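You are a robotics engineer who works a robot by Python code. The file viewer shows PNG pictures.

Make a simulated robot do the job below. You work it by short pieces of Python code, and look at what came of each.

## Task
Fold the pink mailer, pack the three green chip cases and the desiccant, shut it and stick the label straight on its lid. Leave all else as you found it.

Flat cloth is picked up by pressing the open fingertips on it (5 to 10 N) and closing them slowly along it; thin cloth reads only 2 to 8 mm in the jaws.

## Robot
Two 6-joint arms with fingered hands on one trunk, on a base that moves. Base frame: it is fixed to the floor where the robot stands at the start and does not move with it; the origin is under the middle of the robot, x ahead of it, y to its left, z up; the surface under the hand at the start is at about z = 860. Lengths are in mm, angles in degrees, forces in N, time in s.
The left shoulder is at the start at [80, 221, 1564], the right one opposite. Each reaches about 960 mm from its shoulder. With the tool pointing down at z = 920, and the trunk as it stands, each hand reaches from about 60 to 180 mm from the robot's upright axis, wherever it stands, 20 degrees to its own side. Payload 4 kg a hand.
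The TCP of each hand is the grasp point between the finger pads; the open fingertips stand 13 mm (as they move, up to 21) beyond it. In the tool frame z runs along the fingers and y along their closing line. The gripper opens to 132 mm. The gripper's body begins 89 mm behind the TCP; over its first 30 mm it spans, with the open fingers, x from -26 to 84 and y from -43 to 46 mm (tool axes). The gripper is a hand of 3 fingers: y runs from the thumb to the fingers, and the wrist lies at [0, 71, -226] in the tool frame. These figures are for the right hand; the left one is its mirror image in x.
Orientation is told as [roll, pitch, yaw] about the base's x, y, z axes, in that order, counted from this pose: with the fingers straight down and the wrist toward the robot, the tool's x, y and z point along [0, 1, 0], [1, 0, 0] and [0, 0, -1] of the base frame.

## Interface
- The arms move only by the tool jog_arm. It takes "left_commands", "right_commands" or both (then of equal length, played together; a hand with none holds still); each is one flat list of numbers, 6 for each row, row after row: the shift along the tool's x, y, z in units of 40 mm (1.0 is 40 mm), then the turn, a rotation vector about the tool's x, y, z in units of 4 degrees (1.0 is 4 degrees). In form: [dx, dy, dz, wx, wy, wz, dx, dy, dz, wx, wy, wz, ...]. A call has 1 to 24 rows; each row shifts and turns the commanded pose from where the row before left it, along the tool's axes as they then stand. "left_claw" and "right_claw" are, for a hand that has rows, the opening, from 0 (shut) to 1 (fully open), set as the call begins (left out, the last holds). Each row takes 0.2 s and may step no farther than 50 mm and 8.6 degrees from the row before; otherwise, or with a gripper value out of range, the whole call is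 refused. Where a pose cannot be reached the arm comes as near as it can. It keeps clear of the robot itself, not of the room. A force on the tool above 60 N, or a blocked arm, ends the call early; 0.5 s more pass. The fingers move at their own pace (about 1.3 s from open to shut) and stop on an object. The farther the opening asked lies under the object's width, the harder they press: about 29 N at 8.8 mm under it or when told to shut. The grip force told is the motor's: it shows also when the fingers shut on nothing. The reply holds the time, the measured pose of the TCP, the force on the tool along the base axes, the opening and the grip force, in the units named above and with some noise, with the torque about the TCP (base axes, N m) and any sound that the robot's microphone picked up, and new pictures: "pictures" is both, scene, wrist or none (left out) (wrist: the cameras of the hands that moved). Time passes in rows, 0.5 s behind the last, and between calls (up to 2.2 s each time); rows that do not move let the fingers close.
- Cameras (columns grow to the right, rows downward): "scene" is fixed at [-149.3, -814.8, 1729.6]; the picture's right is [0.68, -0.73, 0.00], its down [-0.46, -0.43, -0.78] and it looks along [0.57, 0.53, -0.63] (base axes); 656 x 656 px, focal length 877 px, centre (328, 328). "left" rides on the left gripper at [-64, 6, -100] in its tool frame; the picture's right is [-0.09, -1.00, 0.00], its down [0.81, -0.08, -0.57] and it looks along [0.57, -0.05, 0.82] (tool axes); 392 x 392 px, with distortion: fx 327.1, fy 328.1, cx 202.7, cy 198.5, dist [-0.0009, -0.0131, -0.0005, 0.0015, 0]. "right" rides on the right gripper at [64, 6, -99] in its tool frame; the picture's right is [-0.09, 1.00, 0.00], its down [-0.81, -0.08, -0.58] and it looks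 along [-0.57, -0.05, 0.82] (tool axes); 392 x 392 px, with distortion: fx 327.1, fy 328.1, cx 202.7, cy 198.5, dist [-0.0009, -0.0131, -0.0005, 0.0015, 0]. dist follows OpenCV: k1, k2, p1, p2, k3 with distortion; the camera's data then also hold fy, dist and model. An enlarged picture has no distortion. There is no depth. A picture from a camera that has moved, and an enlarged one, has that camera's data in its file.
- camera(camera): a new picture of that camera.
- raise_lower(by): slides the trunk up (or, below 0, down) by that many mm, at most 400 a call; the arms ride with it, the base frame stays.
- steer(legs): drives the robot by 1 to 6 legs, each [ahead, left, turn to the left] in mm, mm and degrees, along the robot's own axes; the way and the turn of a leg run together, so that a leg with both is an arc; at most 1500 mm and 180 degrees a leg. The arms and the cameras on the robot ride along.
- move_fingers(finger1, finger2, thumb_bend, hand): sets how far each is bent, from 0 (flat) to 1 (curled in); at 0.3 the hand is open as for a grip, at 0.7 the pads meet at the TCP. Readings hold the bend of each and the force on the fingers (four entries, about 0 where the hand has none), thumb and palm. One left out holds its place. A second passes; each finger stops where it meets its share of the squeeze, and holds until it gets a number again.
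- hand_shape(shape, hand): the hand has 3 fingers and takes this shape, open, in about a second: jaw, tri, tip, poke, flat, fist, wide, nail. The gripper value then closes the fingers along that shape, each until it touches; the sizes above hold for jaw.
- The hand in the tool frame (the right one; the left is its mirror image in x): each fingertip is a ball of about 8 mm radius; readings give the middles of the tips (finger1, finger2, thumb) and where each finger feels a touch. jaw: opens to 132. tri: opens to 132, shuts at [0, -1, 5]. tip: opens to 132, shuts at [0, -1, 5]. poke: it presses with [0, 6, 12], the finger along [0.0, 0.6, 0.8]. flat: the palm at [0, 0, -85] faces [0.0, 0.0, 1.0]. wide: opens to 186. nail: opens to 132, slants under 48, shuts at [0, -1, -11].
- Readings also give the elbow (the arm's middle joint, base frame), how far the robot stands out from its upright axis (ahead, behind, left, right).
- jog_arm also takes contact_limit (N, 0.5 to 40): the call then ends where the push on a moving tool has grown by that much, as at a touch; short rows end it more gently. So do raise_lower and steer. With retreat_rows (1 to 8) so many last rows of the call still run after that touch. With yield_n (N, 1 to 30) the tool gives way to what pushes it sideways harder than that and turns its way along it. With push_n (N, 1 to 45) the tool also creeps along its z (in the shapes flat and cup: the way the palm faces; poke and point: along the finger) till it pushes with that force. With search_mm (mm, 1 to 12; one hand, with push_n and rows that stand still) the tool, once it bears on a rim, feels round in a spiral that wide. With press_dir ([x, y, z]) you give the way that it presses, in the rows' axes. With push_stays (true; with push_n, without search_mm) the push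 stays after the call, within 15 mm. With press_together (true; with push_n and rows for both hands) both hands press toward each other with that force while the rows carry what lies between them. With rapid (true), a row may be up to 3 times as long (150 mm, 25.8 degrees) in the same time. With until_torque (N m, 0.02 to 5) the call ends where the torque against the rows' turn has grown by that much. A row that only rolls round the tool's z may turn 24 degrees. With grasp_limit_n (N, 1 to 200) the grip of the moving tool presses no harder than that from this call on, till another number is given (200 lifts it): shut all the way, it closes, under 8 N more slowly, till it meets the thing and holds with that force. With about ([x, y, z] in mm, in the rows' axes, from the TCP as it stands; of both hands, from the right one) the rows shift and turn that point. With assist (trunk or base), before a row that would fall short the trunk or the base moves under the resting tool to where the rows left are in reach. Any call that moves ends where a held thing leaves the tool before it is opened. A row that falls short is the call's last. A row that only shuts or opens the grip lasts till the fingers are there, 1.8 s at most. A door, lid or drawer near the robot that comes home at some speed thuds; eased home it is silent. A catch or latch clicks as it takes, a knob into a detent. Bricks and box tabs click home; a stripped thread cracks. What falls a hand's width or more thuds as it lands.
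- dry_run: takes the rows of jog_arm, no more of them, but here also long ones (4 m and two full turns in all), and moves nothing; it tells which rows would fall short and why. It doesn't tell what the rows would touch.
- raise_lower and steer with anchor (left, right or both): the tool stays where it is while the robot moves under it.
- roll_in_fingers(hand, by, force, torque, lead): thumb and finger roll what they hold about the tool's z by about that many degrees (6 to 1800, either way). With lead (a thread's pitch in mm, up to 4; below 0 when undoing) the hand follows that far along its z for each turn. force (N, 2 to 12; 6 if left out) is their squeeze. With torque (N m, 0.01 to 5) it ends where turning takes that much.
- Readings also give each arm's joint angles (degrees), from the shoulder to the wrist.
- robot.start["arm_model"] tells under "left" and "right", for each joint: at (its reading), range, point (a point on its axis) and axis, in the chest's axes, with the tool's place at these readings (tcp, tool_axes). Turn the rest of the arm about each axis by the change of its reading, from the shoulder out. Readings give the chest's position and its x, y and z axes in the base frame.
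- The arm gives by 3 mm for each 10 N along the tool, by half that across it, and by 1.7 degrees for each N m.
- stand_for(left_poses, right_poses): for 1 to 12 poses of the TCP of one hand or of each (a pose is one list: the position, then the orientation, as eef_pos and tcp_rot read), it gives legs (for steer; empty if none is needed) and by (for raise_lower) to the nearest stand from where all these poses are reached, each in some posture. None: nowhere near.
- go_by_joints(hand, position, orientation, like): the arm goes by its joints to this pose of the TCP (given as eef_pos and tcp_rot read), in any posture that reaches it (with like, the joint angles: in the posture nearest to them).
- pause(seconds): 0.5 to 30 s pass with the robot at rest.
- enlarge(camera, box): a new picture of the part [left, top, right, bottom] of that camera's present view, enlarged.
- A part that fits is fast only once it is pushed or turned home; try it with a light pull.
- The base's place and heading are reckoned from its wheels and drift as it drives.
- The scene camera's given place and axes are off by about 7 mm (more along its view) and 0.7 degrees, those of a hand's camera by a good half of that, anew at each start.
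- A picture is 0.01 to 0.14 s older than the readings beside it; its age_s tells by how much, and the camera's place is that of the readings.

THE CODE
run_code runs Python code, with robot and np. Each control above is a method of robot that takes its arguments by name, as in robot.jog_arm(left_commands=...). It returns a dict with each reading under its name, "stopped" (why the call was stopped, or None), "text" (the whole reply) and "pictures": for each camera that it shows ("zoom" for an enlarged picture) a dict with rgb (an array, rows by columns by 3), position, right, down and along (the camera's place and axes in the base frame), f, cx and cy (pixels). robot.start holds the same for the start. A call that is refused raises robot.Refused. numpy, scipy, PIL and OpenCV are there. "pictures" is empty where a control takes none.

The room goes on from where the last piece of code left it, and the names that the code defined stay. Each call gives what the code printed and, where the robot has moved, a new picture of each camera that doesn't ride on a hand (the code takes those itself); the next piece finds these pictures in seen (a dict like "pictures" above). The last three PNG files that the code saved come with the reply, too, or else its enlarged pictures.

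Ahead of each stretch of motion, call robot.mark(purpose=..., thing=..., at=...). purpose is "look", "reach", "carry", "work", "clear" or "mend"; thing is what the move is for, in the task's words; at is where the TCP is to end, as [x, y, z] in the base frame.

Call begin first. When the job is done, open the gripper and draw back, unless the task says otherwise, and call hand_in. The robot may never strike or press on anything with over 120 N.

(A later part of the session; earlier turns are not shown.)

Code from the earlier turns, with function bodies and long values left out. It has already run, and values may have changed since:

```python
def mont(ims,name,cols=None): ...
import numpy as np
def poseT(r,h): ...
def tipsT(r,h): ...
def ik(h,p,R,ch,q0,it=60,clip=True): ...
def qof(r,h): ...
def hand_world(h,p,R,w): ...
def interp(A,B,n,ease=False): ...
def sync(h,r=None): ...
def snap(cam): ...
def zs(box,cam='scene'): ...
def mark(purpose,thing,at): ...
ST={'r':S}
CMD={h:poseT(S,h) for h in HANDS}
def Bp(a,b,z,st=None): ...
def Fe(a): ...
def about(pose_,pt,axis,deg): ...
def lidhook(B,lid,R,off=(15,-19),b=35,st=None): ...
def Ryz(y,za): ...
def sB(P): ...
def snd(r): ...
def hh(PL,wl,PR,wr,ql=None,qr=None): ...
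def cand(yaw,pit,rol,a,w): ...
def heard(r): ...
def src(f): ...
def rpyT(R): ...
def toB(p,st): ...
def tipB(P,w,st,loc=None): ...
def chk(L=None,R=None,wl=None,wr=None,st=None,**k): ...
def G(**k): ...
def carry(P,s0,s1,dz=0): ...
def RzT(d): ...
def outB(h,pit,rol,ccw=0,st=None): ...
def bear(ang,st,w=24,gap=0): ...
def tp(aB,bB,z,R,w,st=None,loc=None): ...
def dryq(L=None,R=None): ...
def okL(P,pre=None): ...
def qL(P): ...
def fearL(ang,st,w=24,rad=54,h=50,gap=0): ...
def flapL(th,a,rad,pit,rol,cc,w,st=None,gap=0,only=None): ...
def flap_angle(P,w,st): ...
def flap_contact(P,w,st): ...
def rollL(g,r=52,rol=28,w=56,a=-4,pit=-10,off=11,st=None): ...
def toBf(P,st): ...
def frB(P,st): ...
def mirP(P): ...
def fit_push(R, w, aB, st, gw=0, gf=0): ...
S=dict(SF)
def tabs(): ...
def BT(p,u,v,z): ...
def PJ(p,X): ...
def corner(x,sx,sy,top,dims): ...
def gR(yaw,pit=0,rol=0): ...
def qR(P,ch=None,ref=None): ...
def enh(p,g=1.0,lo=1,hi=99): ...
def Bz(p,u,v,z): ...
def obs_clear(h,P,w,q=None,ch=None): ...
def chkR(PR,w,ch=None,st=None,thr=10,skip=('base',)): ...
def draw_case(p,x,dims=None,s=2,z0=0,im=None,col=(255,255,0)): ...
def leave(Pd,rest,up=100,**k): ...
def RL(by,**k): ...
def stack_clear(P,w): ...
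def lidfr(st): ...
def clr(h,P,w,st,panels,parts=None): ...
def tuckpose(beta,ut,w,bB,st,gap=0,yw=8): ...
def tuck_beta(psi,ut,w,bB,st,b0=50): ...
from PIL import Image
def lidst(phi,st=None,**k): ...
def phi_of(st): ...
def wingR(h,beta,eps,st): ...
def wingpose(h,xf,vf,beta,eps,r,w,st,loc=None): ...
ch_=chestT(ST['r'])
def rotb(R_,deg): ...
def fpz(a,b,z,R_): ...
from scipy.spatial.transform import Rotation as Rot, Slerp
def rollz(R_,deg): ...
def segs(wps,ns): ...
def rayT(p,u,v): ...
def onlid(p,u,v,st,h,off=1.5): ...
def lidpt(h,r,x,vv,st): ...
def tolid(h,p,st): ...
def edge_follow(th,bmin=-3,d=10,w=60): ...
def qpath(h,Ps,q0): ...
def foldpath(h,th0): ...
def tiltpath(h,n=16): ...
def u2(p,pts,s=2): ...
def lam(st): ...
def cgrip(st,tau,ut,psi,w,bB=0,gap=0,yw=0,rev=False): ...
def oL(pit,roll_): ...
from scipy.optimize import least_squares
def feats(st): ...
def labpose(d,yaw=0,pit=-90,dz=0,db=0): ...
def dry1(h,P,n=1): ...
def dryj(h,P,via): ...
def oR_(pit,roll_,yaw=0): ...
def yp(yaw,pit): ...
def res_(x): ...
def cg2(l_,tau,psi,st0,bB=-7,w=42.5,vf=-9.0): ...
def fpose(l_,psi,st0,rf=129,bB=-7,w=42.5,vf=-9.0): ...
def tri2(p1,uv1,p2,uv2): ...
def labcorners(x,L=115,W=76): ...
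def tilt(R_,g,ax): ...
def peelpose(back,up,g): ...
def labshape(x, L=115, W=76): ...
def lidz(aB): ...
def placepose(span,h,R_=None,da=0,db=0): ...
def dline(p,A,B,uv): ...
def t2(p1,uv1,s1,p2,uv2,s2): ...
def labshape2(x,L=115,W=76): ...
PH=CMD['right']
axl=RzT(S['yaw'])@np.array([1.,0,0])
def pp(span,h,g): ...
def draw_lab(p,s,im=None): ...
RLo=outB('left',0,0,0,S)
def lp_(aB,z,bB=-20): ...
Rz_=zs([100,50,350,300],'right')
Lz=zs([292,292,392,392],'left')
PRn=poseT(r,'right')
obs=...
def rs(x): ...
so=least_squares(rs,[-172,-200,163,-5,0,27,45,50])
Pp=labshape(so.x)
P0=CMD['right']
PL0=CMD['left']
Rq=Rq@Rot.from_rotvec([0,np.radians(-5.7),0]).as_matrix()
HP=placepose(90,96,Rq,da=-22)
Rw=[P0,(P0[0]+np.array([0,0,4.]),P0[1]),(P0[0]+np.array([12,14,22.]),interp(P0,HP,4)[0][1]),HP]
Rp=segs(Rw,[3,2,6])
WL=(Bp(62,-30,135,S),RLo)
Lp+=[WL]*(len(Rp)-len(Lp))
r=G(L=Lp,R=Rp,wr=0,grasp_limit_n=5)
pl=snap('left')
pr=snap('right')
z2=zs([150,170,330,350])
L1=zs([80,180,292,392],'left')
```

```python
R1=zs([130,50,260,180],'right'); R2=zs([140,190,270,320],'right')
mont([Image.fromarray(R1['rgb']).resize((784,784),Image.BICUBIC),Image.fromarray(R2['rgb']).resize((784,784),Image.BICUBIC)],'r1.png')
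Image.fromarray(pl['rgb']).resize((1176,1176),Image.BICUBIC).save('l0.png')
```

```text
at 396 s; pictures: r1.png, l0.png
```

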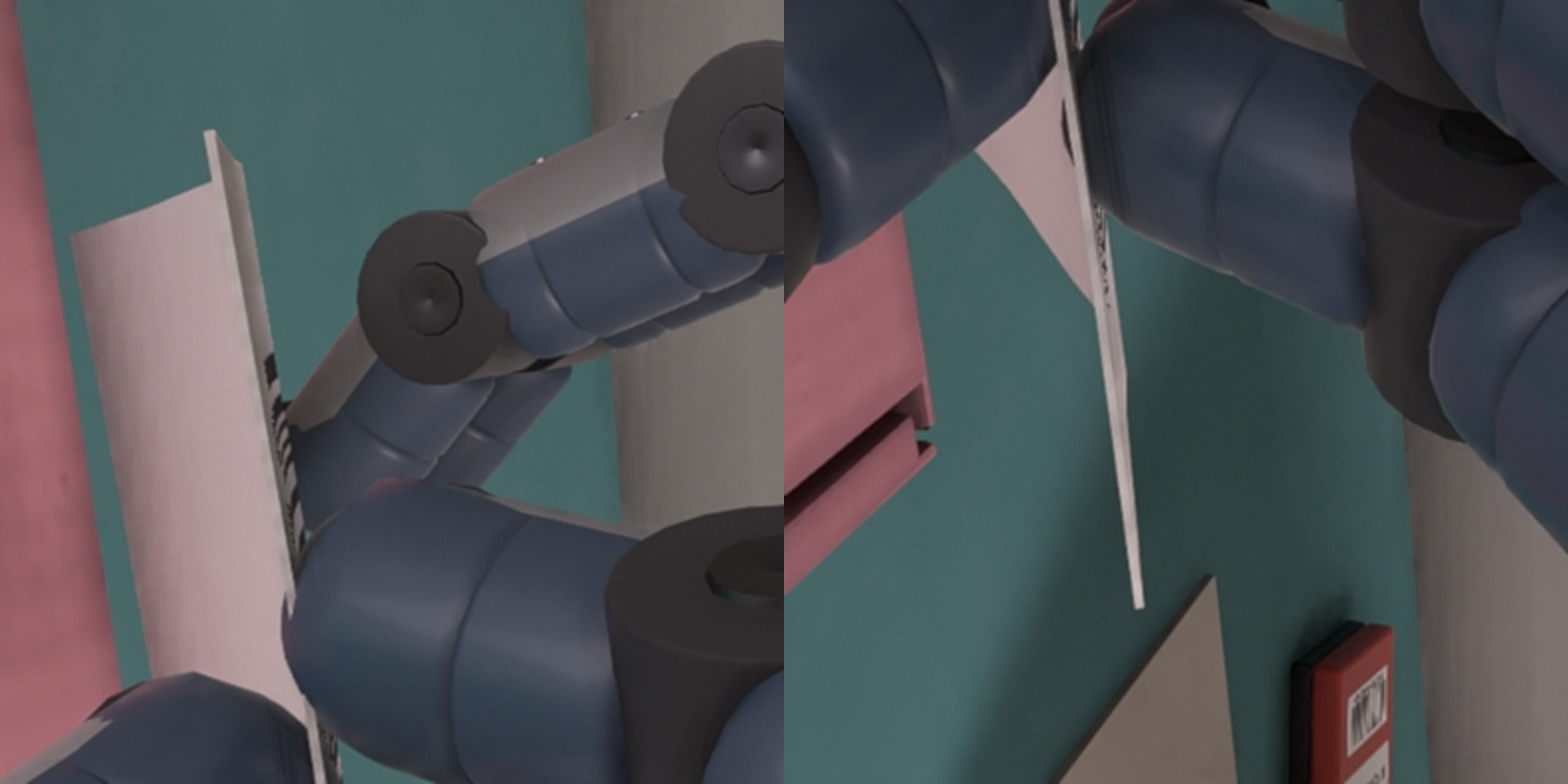

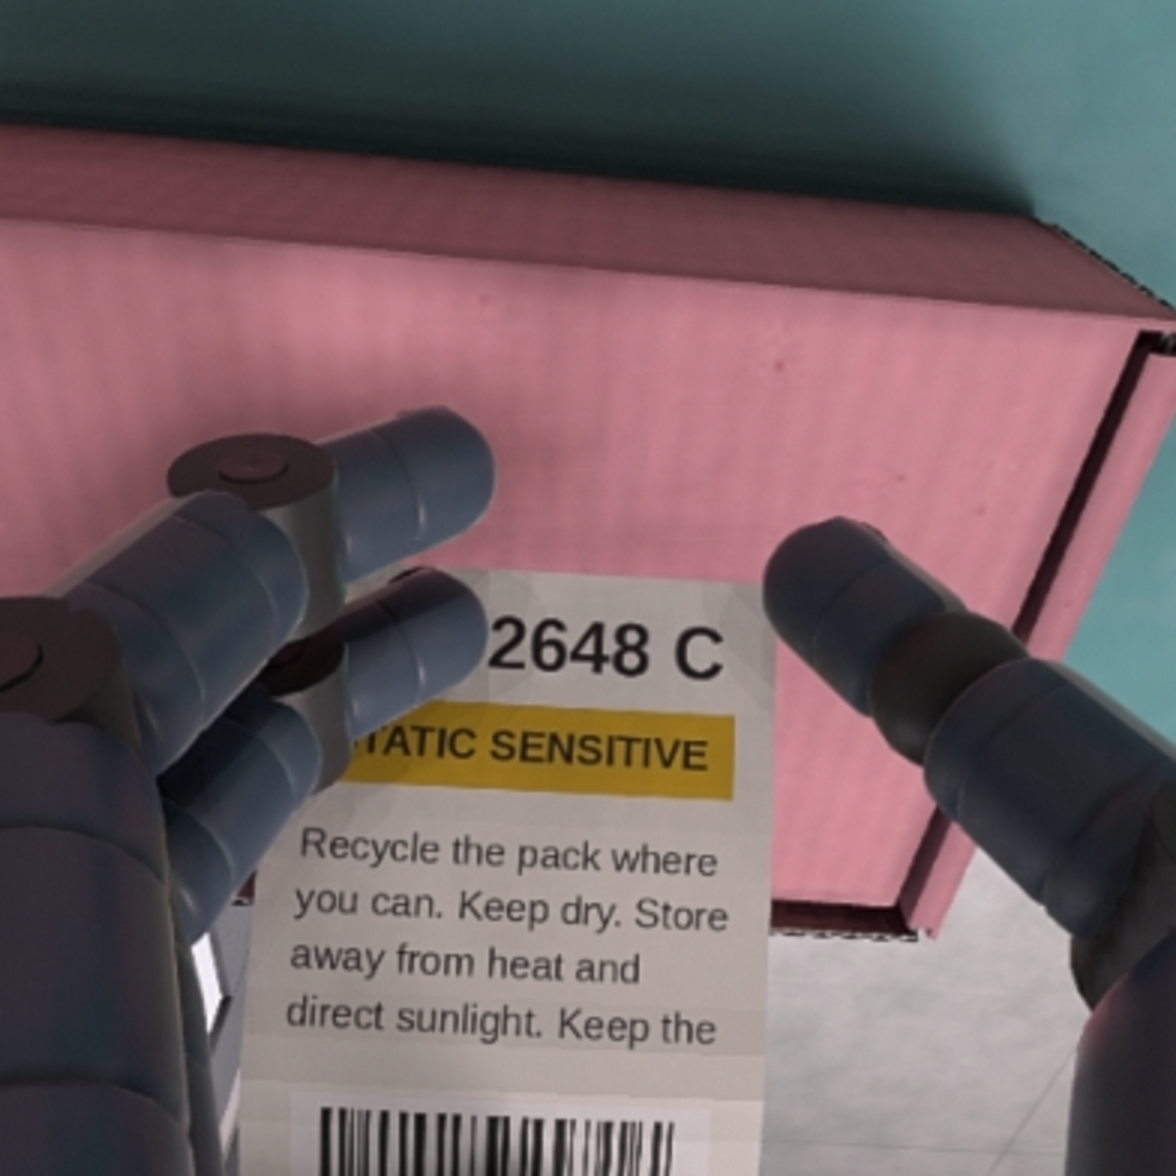

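```python
r=ST['r']
for nm,pts,z in (('back',[(0,219),(600,269),(1100,311)],75),('front',[(778,902),(895,908)],73),('right',[(1140,335),(1030,600),(900,900)],74)):
    Q=np.array([toB(np.array(BT(pl,u/3,v/3,z)),S) for u,v in pts]); d=Q[-1]-Q[0]; print(nm,Q[:,:2].round(1).tolist(),np.degrees(np.arctan2(d[1],d[0])))
for nm,pts,z in (('back',[(718,301),(1232,791)],75),):
    Q=np.array([toB(np.array(BT(z2,u/2,v/2,z)),S) for u,v in pts]); d=Q[-1]-Q[0]; print(nm,Q[:,:2].round(1).tolist(),np.degrees(np.arctan2(d[1],d[0])))
print('far right',t2(z2,(932,590),2,L1,(994,83.5),3)); print('near right',t2(z2,(527,445),2,R2,(1139-784,608),2))
obs=[(z2,2,(0,1),(527,445),.3),(z2,2,(3,1),(932,590),.3),(z2,2,(1,1),(680,467),.15),
     (R1,2,(0,0),(210,131),.3),(R1,2,(3,0),(71,236),.3),(R2,2,(0,1),(1139-784,608),.3),(R1,2,(1,0),(241,164),.1),(L1,3,(3,1),(994,83.5),.6)]
def rs(x):
    Pp=labshape(x); o=[]
    for p,s,(i,j),uv,wt in obs: o+=list((np.array(PJ(p,Pp[i,j]))-np.array(uv)/s)*wt)
    o.append(.6*dline(L1,Pp[3,0],Pp[3,1],np.array([410,54])/3))
    o.append(.6*dline(L1,Pp[2,0],Pp[1,0],np.array([28,680])/3)); o.append(.6*dline(L1,Pp[2,1],Pp[1,1],np.array([975,800])/3))
    o.append(0.3*(x[7]-x[6]-5))
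    return np.array(o)
so=least_squares(rs,[-83,-95,175,1,0,27,43,48]); print(so.x,so.fun); Pp=labshape(so.x); print([toB(q,S) for q in Pp.reshape(-1,3)])
Sx,Nx=hand_world('right',np.zeros(3),np.eye(3),132); print([np.round(s_[1:]).tolist() for s_,n_ in zip(Sx,Nx) if n_.startswith('f1')][::2])
def padpose(aB,zc,dl=24,yw=0,bB=-20):
    R_=RzT(yw)@tilt(RLo,dl,axl); return (Bp(aB,bB,zc,S)-R_@np.array([0,74,5.]),R_)
print(padpose(43,83)[1])
PRp=pp(102.3,43,30); qr_=qR(PRp)
for yw in (0,20,40):
    P=padpose(43,83,yw=yw); ql_=ik('left',P[0],P[1],ch_,qof(r,'left'))[0]
    Sx,Nx=hand_world('left',*P,132)
    print(yw,P[0],ql_,hh(P,132,PRp,1,ql_,qr_),clr('left',P,132,S,['oR','sR','B','lid'],['th']),clr('left',P,132,S,['lid'],['palm','cam']),round((Sx[:,2]-Sx[:,3]).min(),1),obs_clear('left',P,132))
```

```text
back [[81.3, 69.5], [81.3, -24.7], [81.5, -106.8]] -89.93500197965454
front [[-74.8, -82.8], [-74.6, -113.2]] -89.62305952040286
right [[77.8, -115.5], [23.4, -115.1], [-70.1, -113.1]] 179.07033263708837
back [[81.6, 118.1], [82.4, -116.5]] -89.80461873000338
far right (array([ 44.4, -56.2, 106. ]), np.float64(0.8804655887081049))
near right (array([-44.9, -57.6, 173.8]), np.float64(1.18759961381515))
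[-83.7 -97.  173.5   1.9  -1.6  24.9  40.4  46.8] [-1.7  0.1 -1.   0.2 -0.4 -0.5 -0.3  1.   0.8  1.7  0.7 -0.1  1.   0.7 -0.9  0.2  0.9 -0.1 -1.4  0.4]
[array([-48.9,  19.3, 172.6]), array([-46.7, -56.7, 174.5]), array([-14.2,  19.9, 156.4]), array([-11.9, -56. , 158.3]), array([ 15. ,  20.2, 131.6]), array([ 17.3, -55.8, 133.5]), array([ 41.3,  20.2, 103.6]), array([ 43.5, -55.7, 105.5])]
[[33.0, -90.0, 11.0], [41.0, -78.0, 11.0], [49.0, -67.0, 11.0], [56.0, -55.0, 11.0], [62.0, -43.0, 10.0], [66.0, -30.0, 10.0], [70.0, -17.0, 9.0], [72.0, -6.0, 9.0], [74.0, 5.0, 8.0]]
[[-1.  -0.  -0. ]
 [-0.   0.9  0.4]
 [ 0.   0.4 -0.9]]
0 [   8.3 -166.5   57.5] [-32.4  29.1  50.5  14.2 -71.3 120. ] (np.float64(10.0), np.str_('fore'), np.str_('wrist')) ('thtip', 23.1) ('palm', 59.7) 15.1 {}
20 [  32.  -162.    57.5] [-30.1  35.7  39.2  11.3 -62.9 137.2] (np.float64(30.6), np.str_('fore'), np.str_('wrist')) ('thtip', 16.5) ('palm', 56.1) 15.1 {}
40 [  52.8 -149.6   57.5] [-27.2  42.3  27.    7.3 -54.7 154.9] (np.float64(53.3), np.str_('f2'), np.str_('f2tip')) ('thtip', 40.0) ('palm', 62.1) 15.1 {}
at 396 s; pictures: none, as the robot has not moved
```

```python
S0=dict(S); S['yaw']=1.0; S['a']=-36.7; S['b']=-77.5
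axw=RzT(S['yaw'])@np.array([0,1.,0]); axl=RzT(S['yaw'])@np.array([1.,0,0]); RLo=outB('left',0,0,0,S)
sync('right'); PH=CMD['right']
nearW=Bp(-46.5,-19.0,173.6,S0); nearL=PH[1].T@(nearW-PH[0]); print(nearL)
Rq=RzT(-0.9)@tilt(PH[1],1.4,axl*np.cos(np.radians(25))+np.array([0,0,-np.sin(np.radians(25))]))
Rw=[PH,pp(95,80,22),pp(90.5,72,22),pp(90.3,68.5,22),pp(93,64,24),pp(96.5,59.5,26),pp(100,52,29.5),pp(102.3,44,32)]
Rp=segs(Rw,[3,2,1,1,1,2,2])
PLw=poseT(r,'left')
print([(round(clr('right',B,14,S,['lid','F'])[1]),round(hh(PLw,34,B,1)[0])) for B in Rp])
for dl,yw in ((12,0),(14,0),(14,10)):
    P=padpose(43,83,dl=dl,yw=yw); ql_=ik('left',P[0],P[1],ch_,qof(r,'left'))[0]
    print(dl,yw,P[0],ql_,hh(P,132,Rp[-1],1,ql_,qR(Rp[-1])),clr('left',P,132,S,['oR','sR','B','lid'],['th']))
print(dryq(R=Rp))
mark('carry','label',Rp[-1][0])
r=G(R=Rp)
pl=snap('left'); pr=snap('right')
mont([draw_lab(pl,3)],'h.png')
z2=zs([150,170,330,350]); draw_lab(z2,2).save('b0.png')
```

```text
[ 1.3 -4.3 -3.5]
[(58, 66), (51, 63), (45, 59), (41, 56), (37, 54), (33, 54), (31, 55), (28, 57), (26, 58), (23, 60), (20, 61), (17, 62)]
12 0 [   7.9 -170.2   72.5] [-28.2  23.2  62.6  25.4 -73.  114.8] (np.float64(28.1), np.str_('fore'), np.str_('wrist')) ('th', 32.0)
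14 0 [   7.9 -169.7   69.9] [-29.   24.   61.   23.5 -72.8 115.7] (np.float64(23.8), np.str_('fore'), np.str_('wrist')) ('th', 31.1)
14 10 [  20.6 -168.4   69.9] [-28.3  25.7  58.3  21.4 -68.4 124.4] (np.float64(27.8), np.str_('fore'), np.str_('wrist')) ('th', 28.9)
ok
t 398.9 stopped: None {}
  left p [  25.1 -107.6  134.6] rpy [ 0.1 -0.4 90.9] dcmd [-1.2 -1.  -0.4] [0.4 0.1 0. ] F [0.2 0.6 0.5] M [-0. -0.  0.] w 33.6 gf 0.0 ff [0.0, 0.1, 0.0, 0.1, 0.0, 0.0] q [-16.  17.  81.  38. -85. 108.]
  right p [ -74.2 -100.5  120.2] rpy [ 21.9 -57.5  -3.9] dcmd [-1.  -2.  -0.5] [ 0.1  0.2 -0. ] F [-0.2 -0.6  1.1] M [ 0. -0.  0.] w 0.7 gf 4.6 ff [1.6, 1.6, 0.0, 0.1, 2.3, 0.0] q [-37. -15. 106.   3. -68.  23.]
  extra {'right_touch': [[12.1, -2.8, 4.3], [-12.0, -1.9, 4.5], [0.8, -3.0, 3.4]], "right joints allow a turn about the tool's z of": [130.0, -210.0]}
at 399 s; pictures: scene, h.png, b0.png
```

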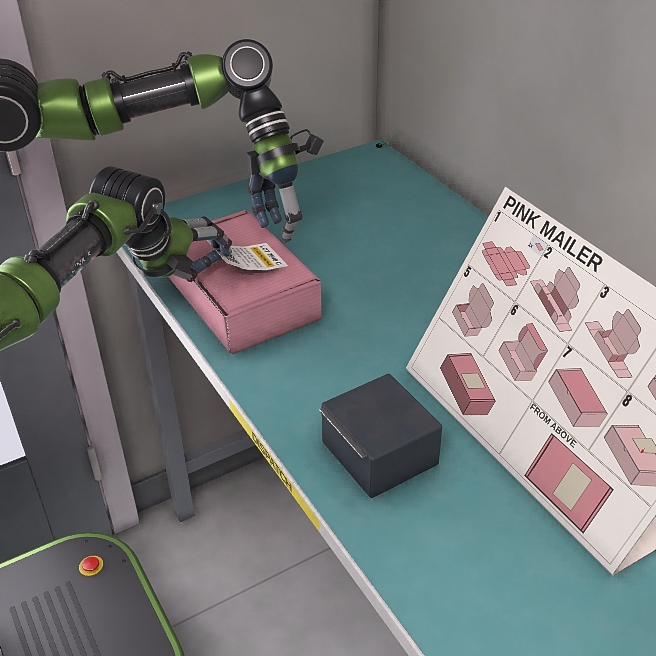

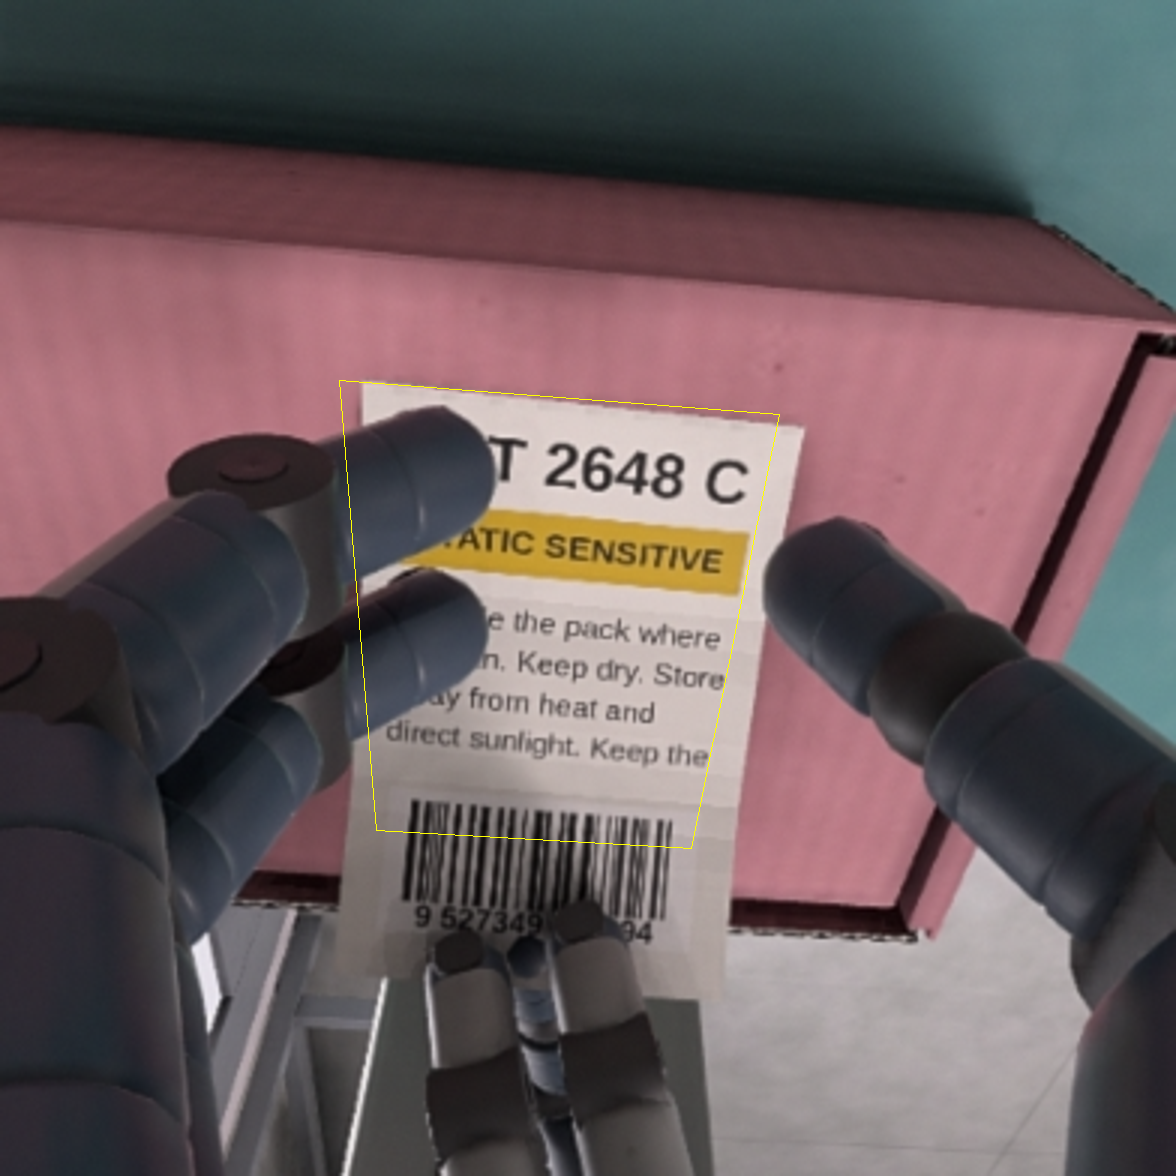

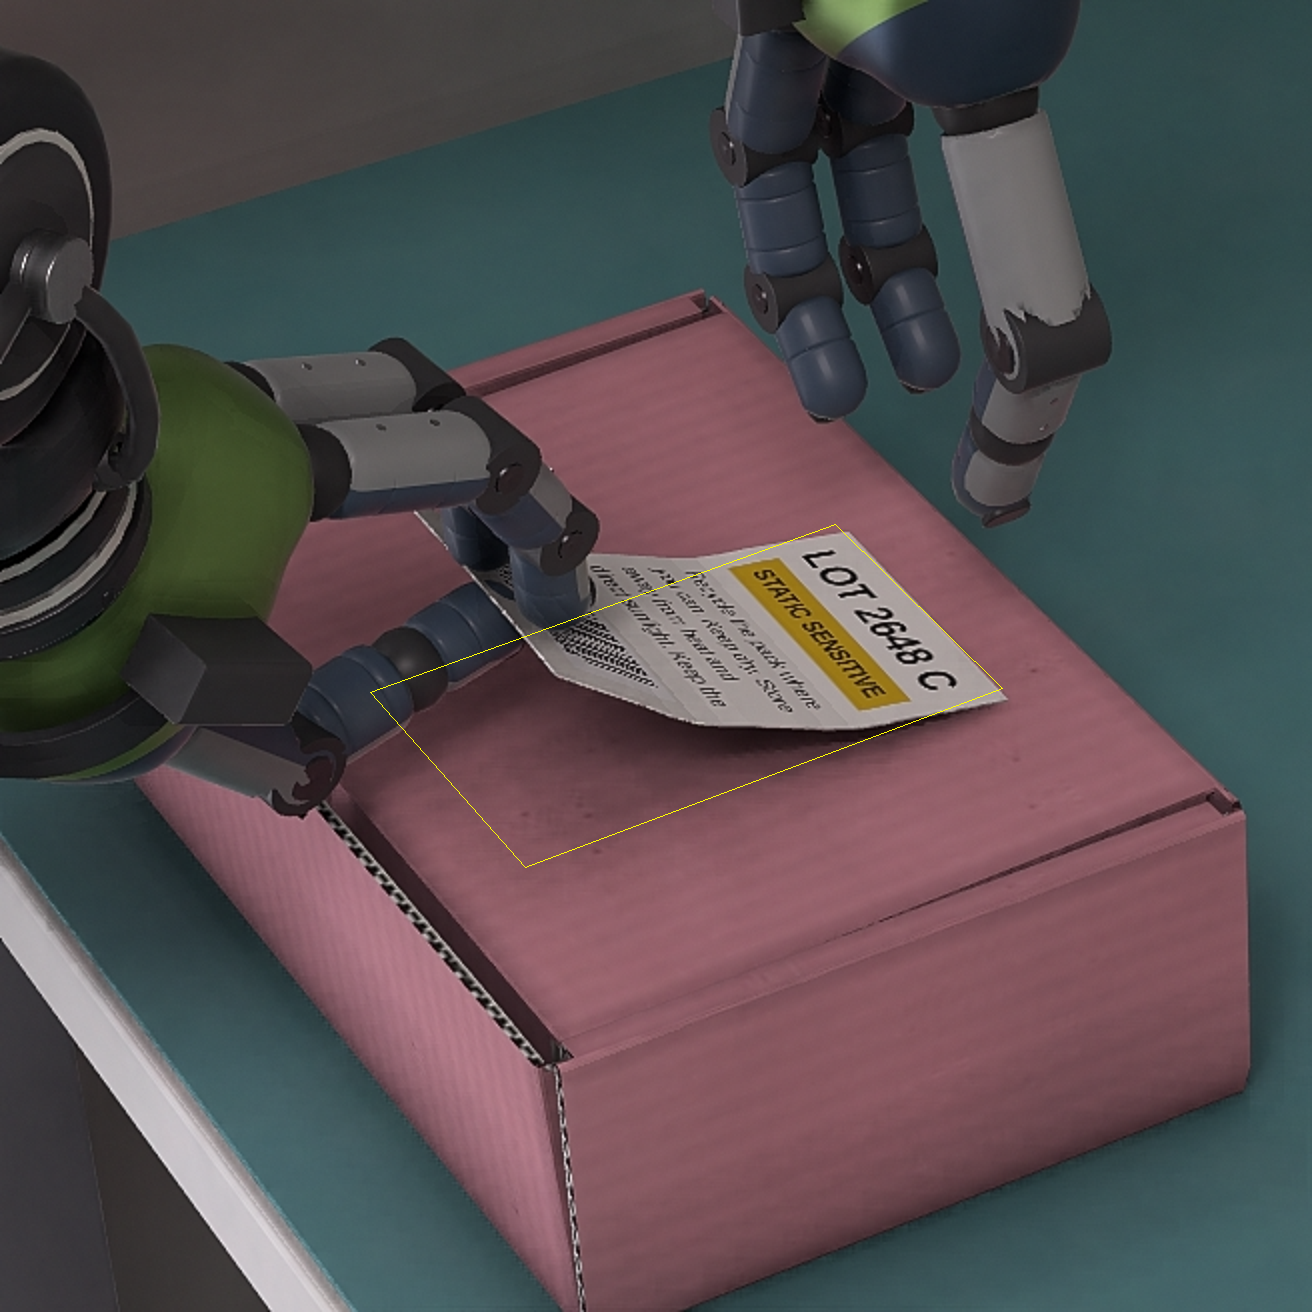

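```python
def edge_px(p,A,B,n=25,half=4,sign=1):
    g=p['rgb'].astype(float); g=g[...,1]
    from scipy.ndimage import map_coordinates, gaussian_filter
    g=gaussian_filter(g,0.7); A=np.array(A,float); B=np.array(B,float); d=(B-A)/np.linalg.norm(B-A); nr=np.array([-d[1],d[0]]); out_=[]
    for t in np.linspace(0,1,n):
        c=A+t*(B-A); ss=np.linspace(-half,half,81); Q=c[None]+ss[:,None]*nr
        v=map_coordinates(g,[Q[:,1]-0.5,Q[:,0]-0.5],order=1); dv=np.abs(np.gradient(v)); w_=np.maximum(dv-0.5*dv.max(),0)
        out_.append(c+nr*(ss@w_)/w_.sum())
    return np.array(out_)
def edge_B(p,A,B,z,**k):
    E=edge_px(p,A,B,**k); Q=np.array([toB(np.array(BT(p,u,v,z)),S)[:2] for u,v in E])
    m=Q.mean(0); d=np.linalg.svd(Q-m)[2][0]; ang=(np.degrees(np.arctan2(d[1],d[0]))+45)%90-45
    return m.round(1),round(ang,2),round(float(np.abs((Q-m)@np.array([-d[1],d[0]])).max()),2)
print('label far edge L',edge_B(pl,(372/3,382/3),(795/3,426/3),75.5))
print('lid back edge L',edge_B(pl,(100/3,230/3),(1100/3,314/3),75,half=3))
print('label far edge S',edge_B(z2,(856/2,540/2),(1000/2,693/2),75.5))
print('lid back edge S',edge_B(z2,(860/2,437/2),(1200/2,762/2),75))
print([toB(np.array(BT(pl,u/3,v/3,75.5)),S) for u,v in ((362,381),(805,427))],[toB(np.array(BT(z2,u/2,v/2,75.5)),S) for u,v in ((848,532),(1007,700))])
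```

```text
label far edge L (array([ 59.1, -24. ]), np.float64(-1.71), 0.19)
lid back edge L (array([ 81.6, -25.6]), np.float64(-0.28), 0.25)
label far edge S (array([ 60.2, -24.8]), np.float64(-1.49), 0.14)
lid back edge S (array([ 82.1, -30.1]), np.float64(-0.24), 0.43)
[array([60.2, 14.1, 75.5]), array([ 58. , -62.8,  75.5])] [array([61. , 13.9, 75.5]), array([ 58.7, -62.3,  75.5])]
at 399 s; pictures: none, as the robot has not moved
```

```python
sync('right'); P0=CMD['right']; E=P0[0]+P0[1]@nearL
Rn=RzT(1.4)@P0[1]; Pn=(E+axw*1.8+axl*0.5-Rn@nearL,Rn)
mark('carry','label',Pn[0])
r=G(R=interp(P0,Pn,3))
pl=snap('left'); z2=zs([150,170,330,350])
mont([draw_lab(pl,3)],'h.png'); draw_lab(z2,2).save('b0.png')
```

```text
t 399.8 stopped: None {}
  left p [  25.1 -107.6  134.6] rpy [ 0.1 -0.4 90.9] dcmd [-1.2 -1.  -0.4] [0.4 0.1 0. ] F [-1.1  0.3 -1.1] M [-0. -0.  0.] w 33.6 gf 0.1 ff [0.0, 0.1, 0.0, 0.0, 0.0, 0.0] q [-16.  17.  81.  38. -85. 108.]
  right p [-73.9 -99.5 120.6] rpy [ 21.6 -57.4  -2.3] dcmd [-0.2 -0.9  0.4] [-0.2  0.1 -0.1] F [ 0.6 -0.3  0.3] M [-0.  0.  0.] w 0.7 gf 5.4 ff [1.5, 1.7, 0.0, 0.0, 2.3, 0.0] q [-36. -15. 106.   4. -69.  20.]
  extra {'right_touch': [[12.3, -3.4, 4.2], [-12.2, -1.5, 4.2], [-0.4, -2.9, 3.5]], "right joints allow a turn about the tool's z of": [130.0, -200.0]}
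at 400 s; pictures: scene, h.png, b0.png
```

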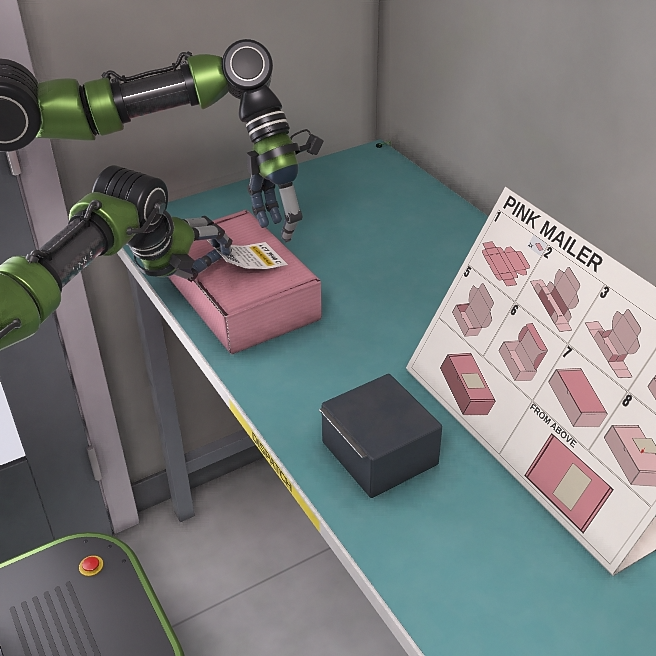

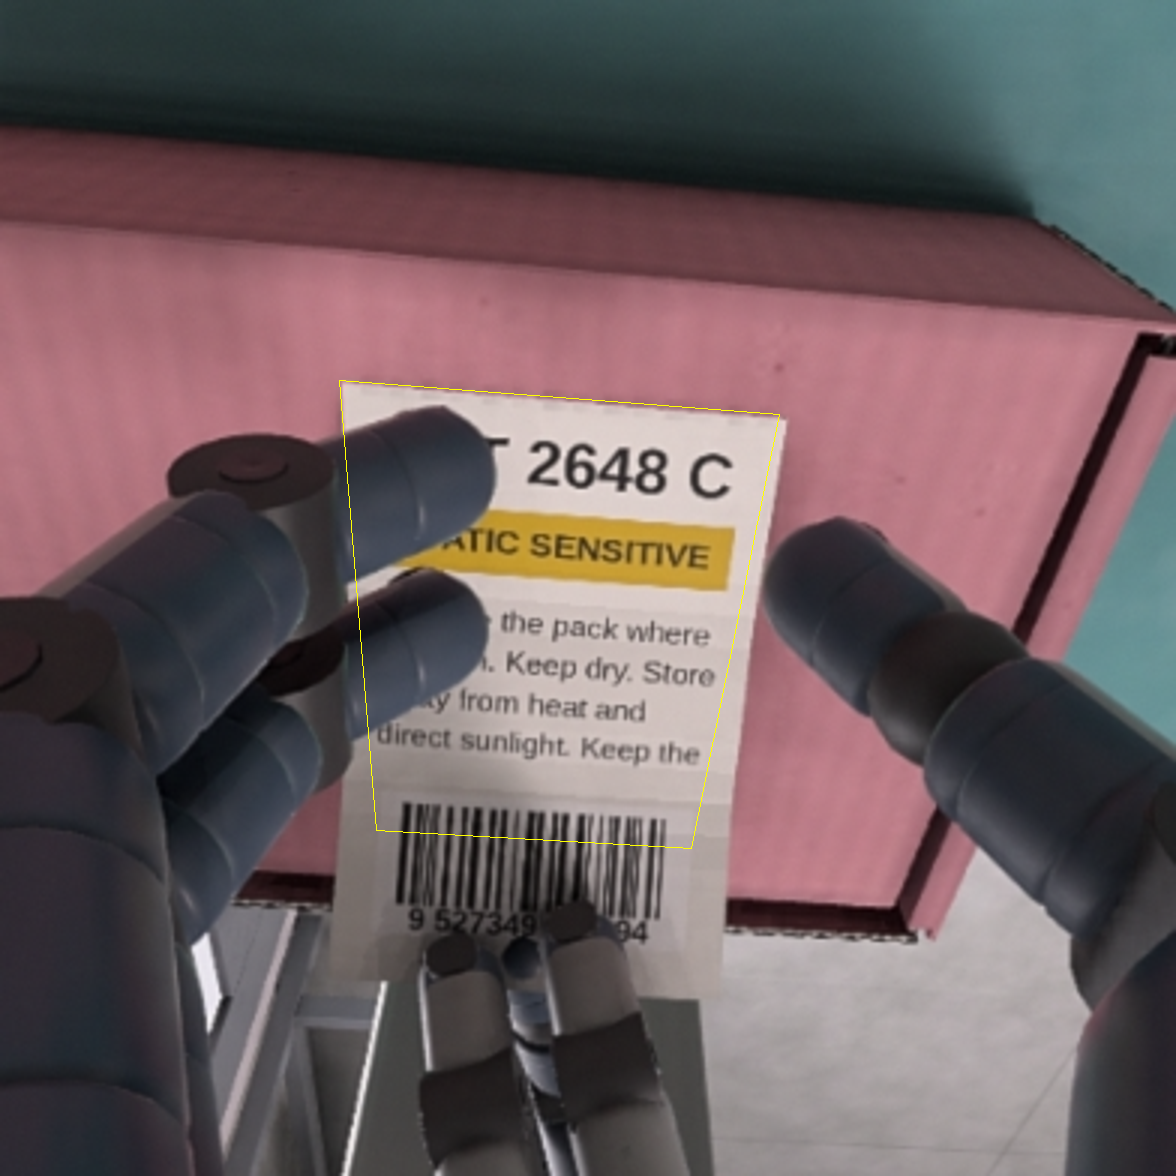

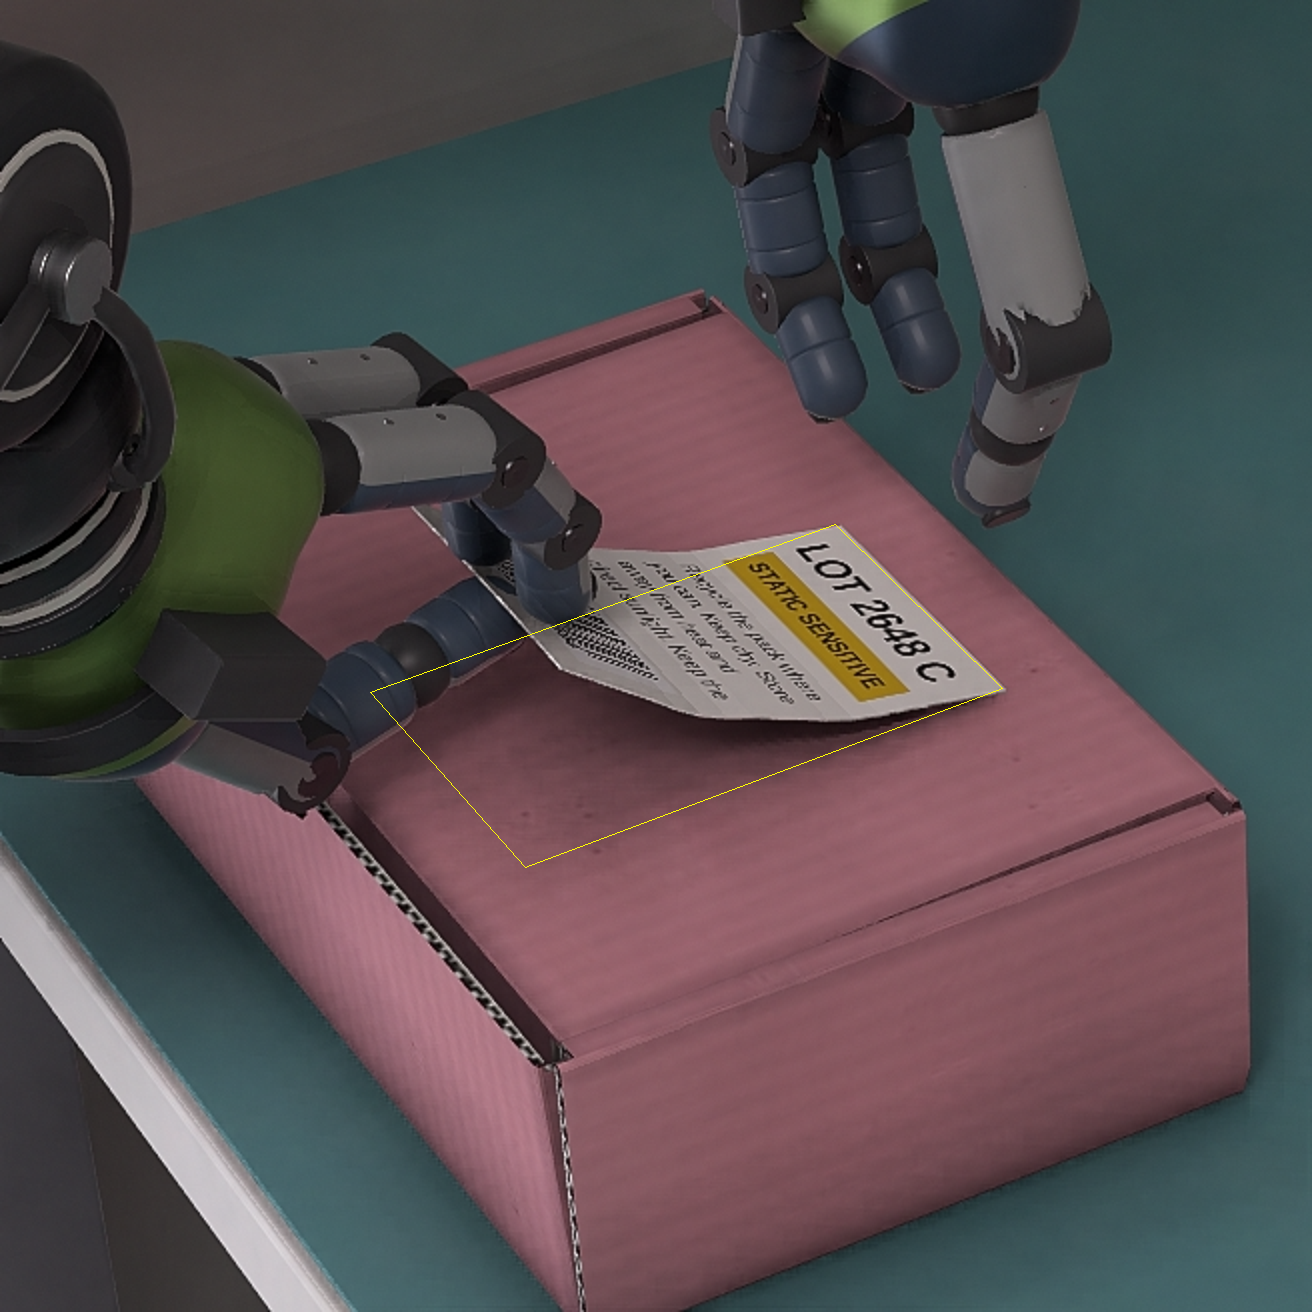

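```python
sync('left'); sync('right')
def pd_(aB,z): return padpose(aB,z,dl=13,yw=8)
Lp=interp(CMD['left'],pd_(46,122),4)+interp(pd_(46,122),pd_(44,97),3)
PLa=Lp[-1]
print([(clr('left',A,132,S,['oR','sR','B','lid'])) for A in Lp[3:]],dryq(L=Lp+[pd_(43.5,78)]))
mark('reach','label',pd_(43.5,83.6)[0])
r=G(L=Lp,wl=132,quiet=True)
sync('left'); print([toB(t,S) for t in tipsT(r,'left')],r['left_fingertips'])
Lp=[pd_(43.5,z) for z in (93,89.5,86.5,84.5,83,81.5,80,78.5,77)]
PRd=(CMD['right'][0]+np.array([0,0,-4.]),CMD['right'][1])
Rp=interp(CMD['right'],PRd,4)+[PRd]*5
mark('work','press the label onto the lid',pd_(43.5,83)[0])
r=G(L=Lp,R=Rp,contact_limit=14)
print([toB(t,S) for t in tipsT(r,'left')],r['left_fingertips'])
pl=snap('left'); pr=snap('right'); z2=zs([150,170,330,350])
mont([draw_lab(pl,2),draw_lab(pr,2)],'h.png'); draw_lab(z2,2).save('b0.png')
```

```text
[('thtip', 33.0), ('f1tip', 30.5), ('f1tip', 22.2), ('f1tip', 13.8)] ok
[array([ 56.5, -18.4,  96.4]), array([ 32.6, -21.7,  95.6]), array([  65.5, -164. ,   64.8])] [[-12.1, 74.2, 4.6], [12.0, 74.2, 5.5], [-0.2, -74.6, 4.0]]
t 404.2 stopped: None {}
  left p [  19.8 -168.9   66.9] rpy [ -0.1 -13.9  99. ] dcmd [1.2 0.2 1.7] [0.9 0.  0. ] F [-0.9 -1.7  6.6] M [0.5 0.1 0. ] w 131.7 gf 0.1 ff [4.1, 2.3, 0.0, 0.0, 0.0, 0.0] q [-29.  25.  60.  22. -69. 123.]
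  right p [-74.7 -99.1 117.4] rpy [ 21.8 -57.5  -2.4] dcmd [-0.7  0.3  0.8] [ 0.1 -0.1  0.1] F [ 1.  -0.1 -0.5] M [ 0. -0. -0.] w 0.6 gf 5.5 ff [1.8, 1.4, 0.0, 0.0, 2.5, 0.0] q [-36. -15. 105.   4. -68.  20.]
  extra {'left_touch': [[-12.3, 73.7, 9.3], [10.3, 74.6, 11.6], None], 'right_touch': [[11.4, -3.2, 3.9], [-11.2, -2.9, 3.6], [-0.2, -2.7, 3.9]], "left joints allow a turn about the tool's z of": [60.0, -40.0], "right joints allow a turn about the tool's z of": [130.0, -200.0]}
[array([ 55.5, -16.5,  81.1]), array([ 32. , -19.6,  79.5]), array([  65.1, -163. ,   45.1])] [[-11.2, 76.2, 4.2], [12.5, 76.0, 5.8], [-0.2, -74.6, 4.0]]
at 404 s; pictures: scene, h.png, b0.png
```

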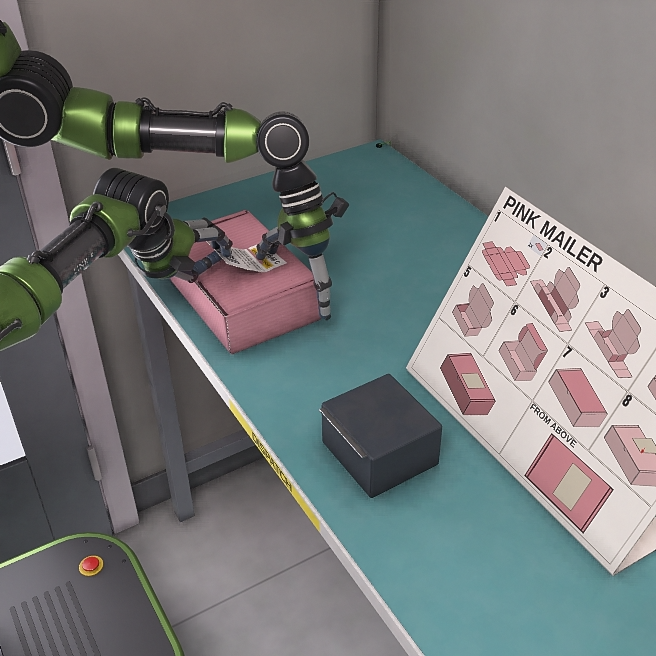

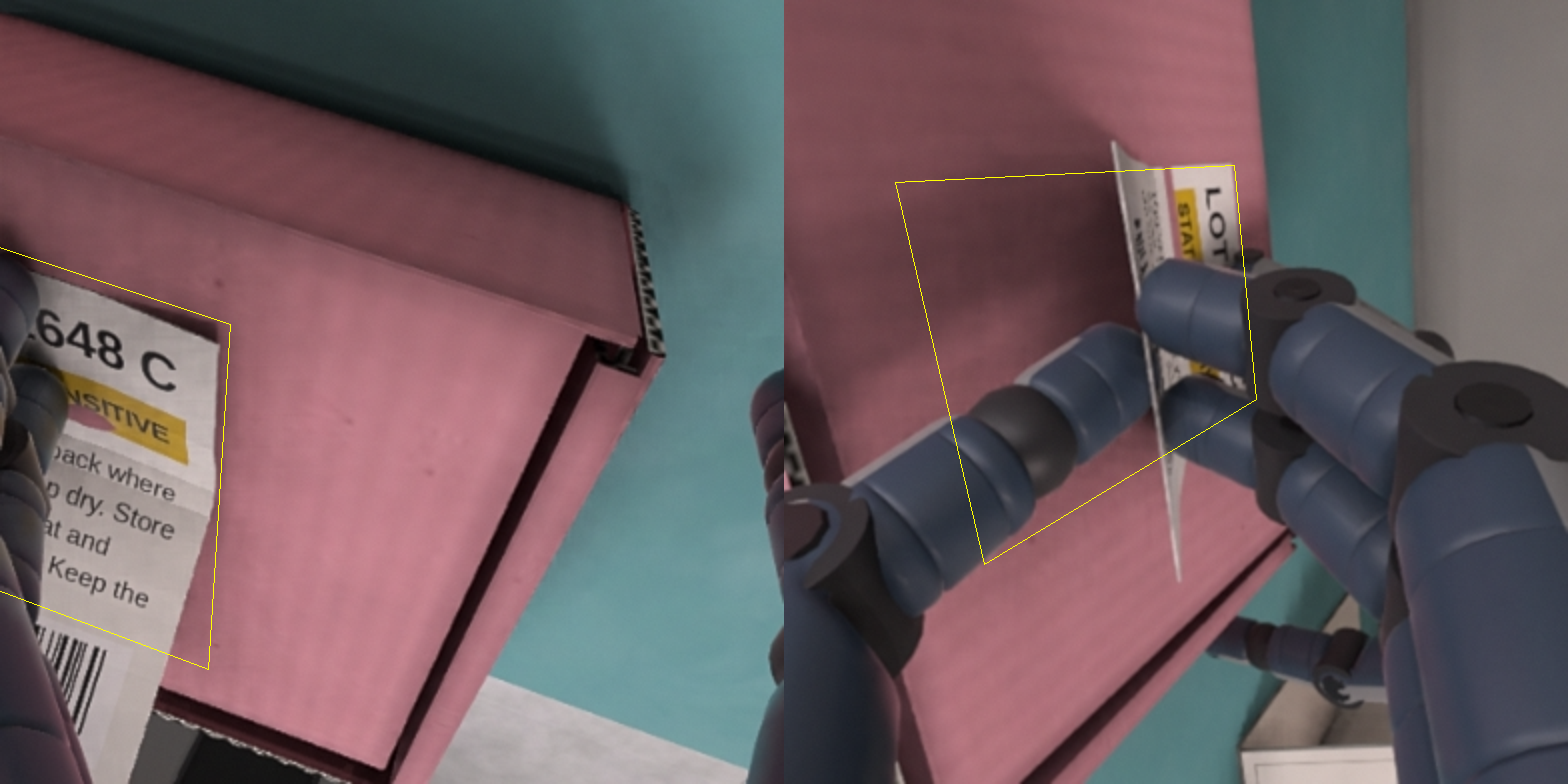

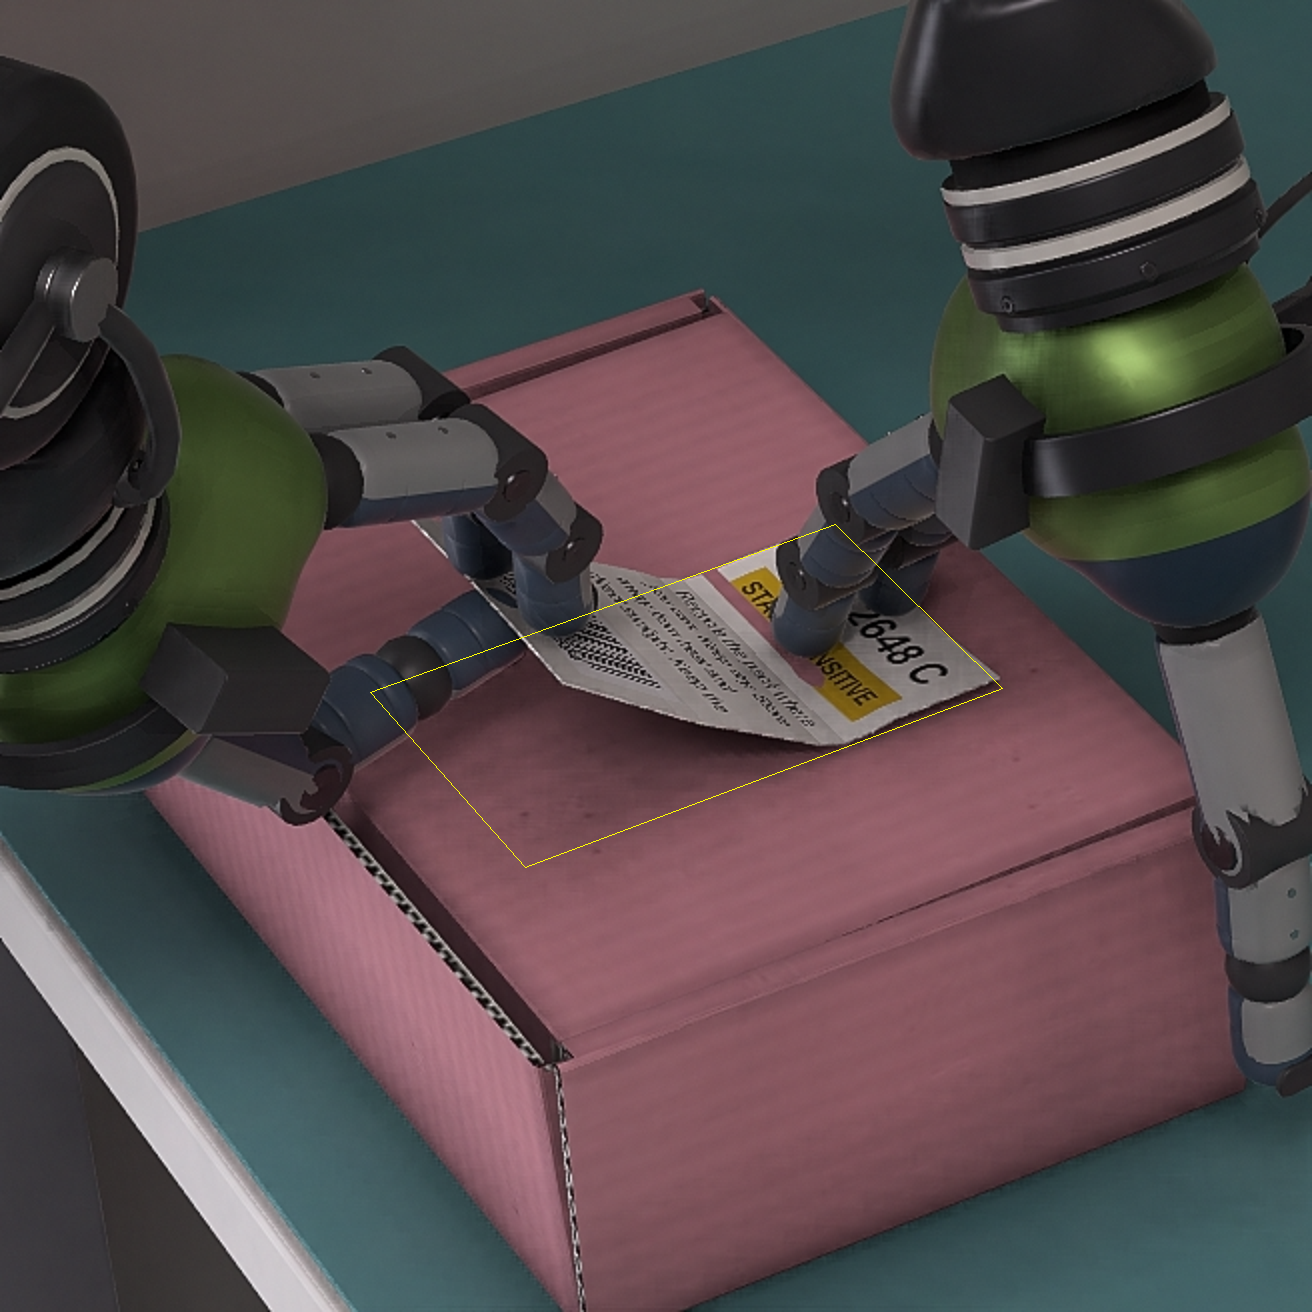

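```python
P0=CMD['left']; Pn=(P0[0]-axw*3.5+np.array([0,0,-5.5]),P0[1])
mark('work','press the label onto the lid',Pn[0])
r=G(L=interp(P0,Pn,3)+[Pn]*3)
print([toB(t,S) for t in tipsT(r,'left')],r['left_fingertips'])
pl=snap('left'); pr=snap('right'); z2=zs([200,210,300,310])
mont([draw_lab(pl,2),draw_lab(pr,2)],'h.png'); draw_lab(z2,2).save('b0.png')
```

```text
t 406.0 stopped: None {}
  left p [  20.3 -170.7   66.5] rpy [ -0.2 -14.8  98.9] dcmd [1.7 1.9 6.8] [ 1.8  0.1 -0.1] F [-1.2  5.1 13.9] M [0.9 0.1 0. ] w 131.7 gf 0.0 ff [7.3, 6.1, 0.1, 0.0, 0.1, 0.1] q [-29.  25.  59.  21. -69. 123.]
  right p [-74.7 -98.9 117.4] rpy [ 21.7 -57.5  -2.2] dcmd [-0.8  0.6  0.8] [ 0.  -0.1  0.2] F [ 1.6 -2.2 -1.6] M [ 0.  0. -0.] w 0.6 gf 5.0 ff [1.9, 1.5, 0.0, 0.0, 3.0, 0.0] q [-36. -15. 105.   4. -68.  20.]
  extra {'left_mean force': [-0.29, 2.62, 11.57], 'left_touch': [[-12.3, 75.0, 9.7], [10.5, 75.0, 10.6], None], 'right_mean force': [0.61, -1.05, -0.85], 'right_touch': [[12.2, -2.7, 3.6], [-11.6, -3.4, 3.6], [-0.3, -3.3, 4.1]], "left joints allow a turn about the tool's z of": [50.0, -40.0]}
[array([ 56.2, -18.6,  81.9]), array([ 32.7, -21.6,  80.3]), array([  65.4, -164.6,   43.6])] [[-11.2, 76.2, 4.2], [12.5, 76.0, 5.8], [-0.2, -74.6, 4.0]]
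at 406 s; pictures: scene, h.png, b0.png
```

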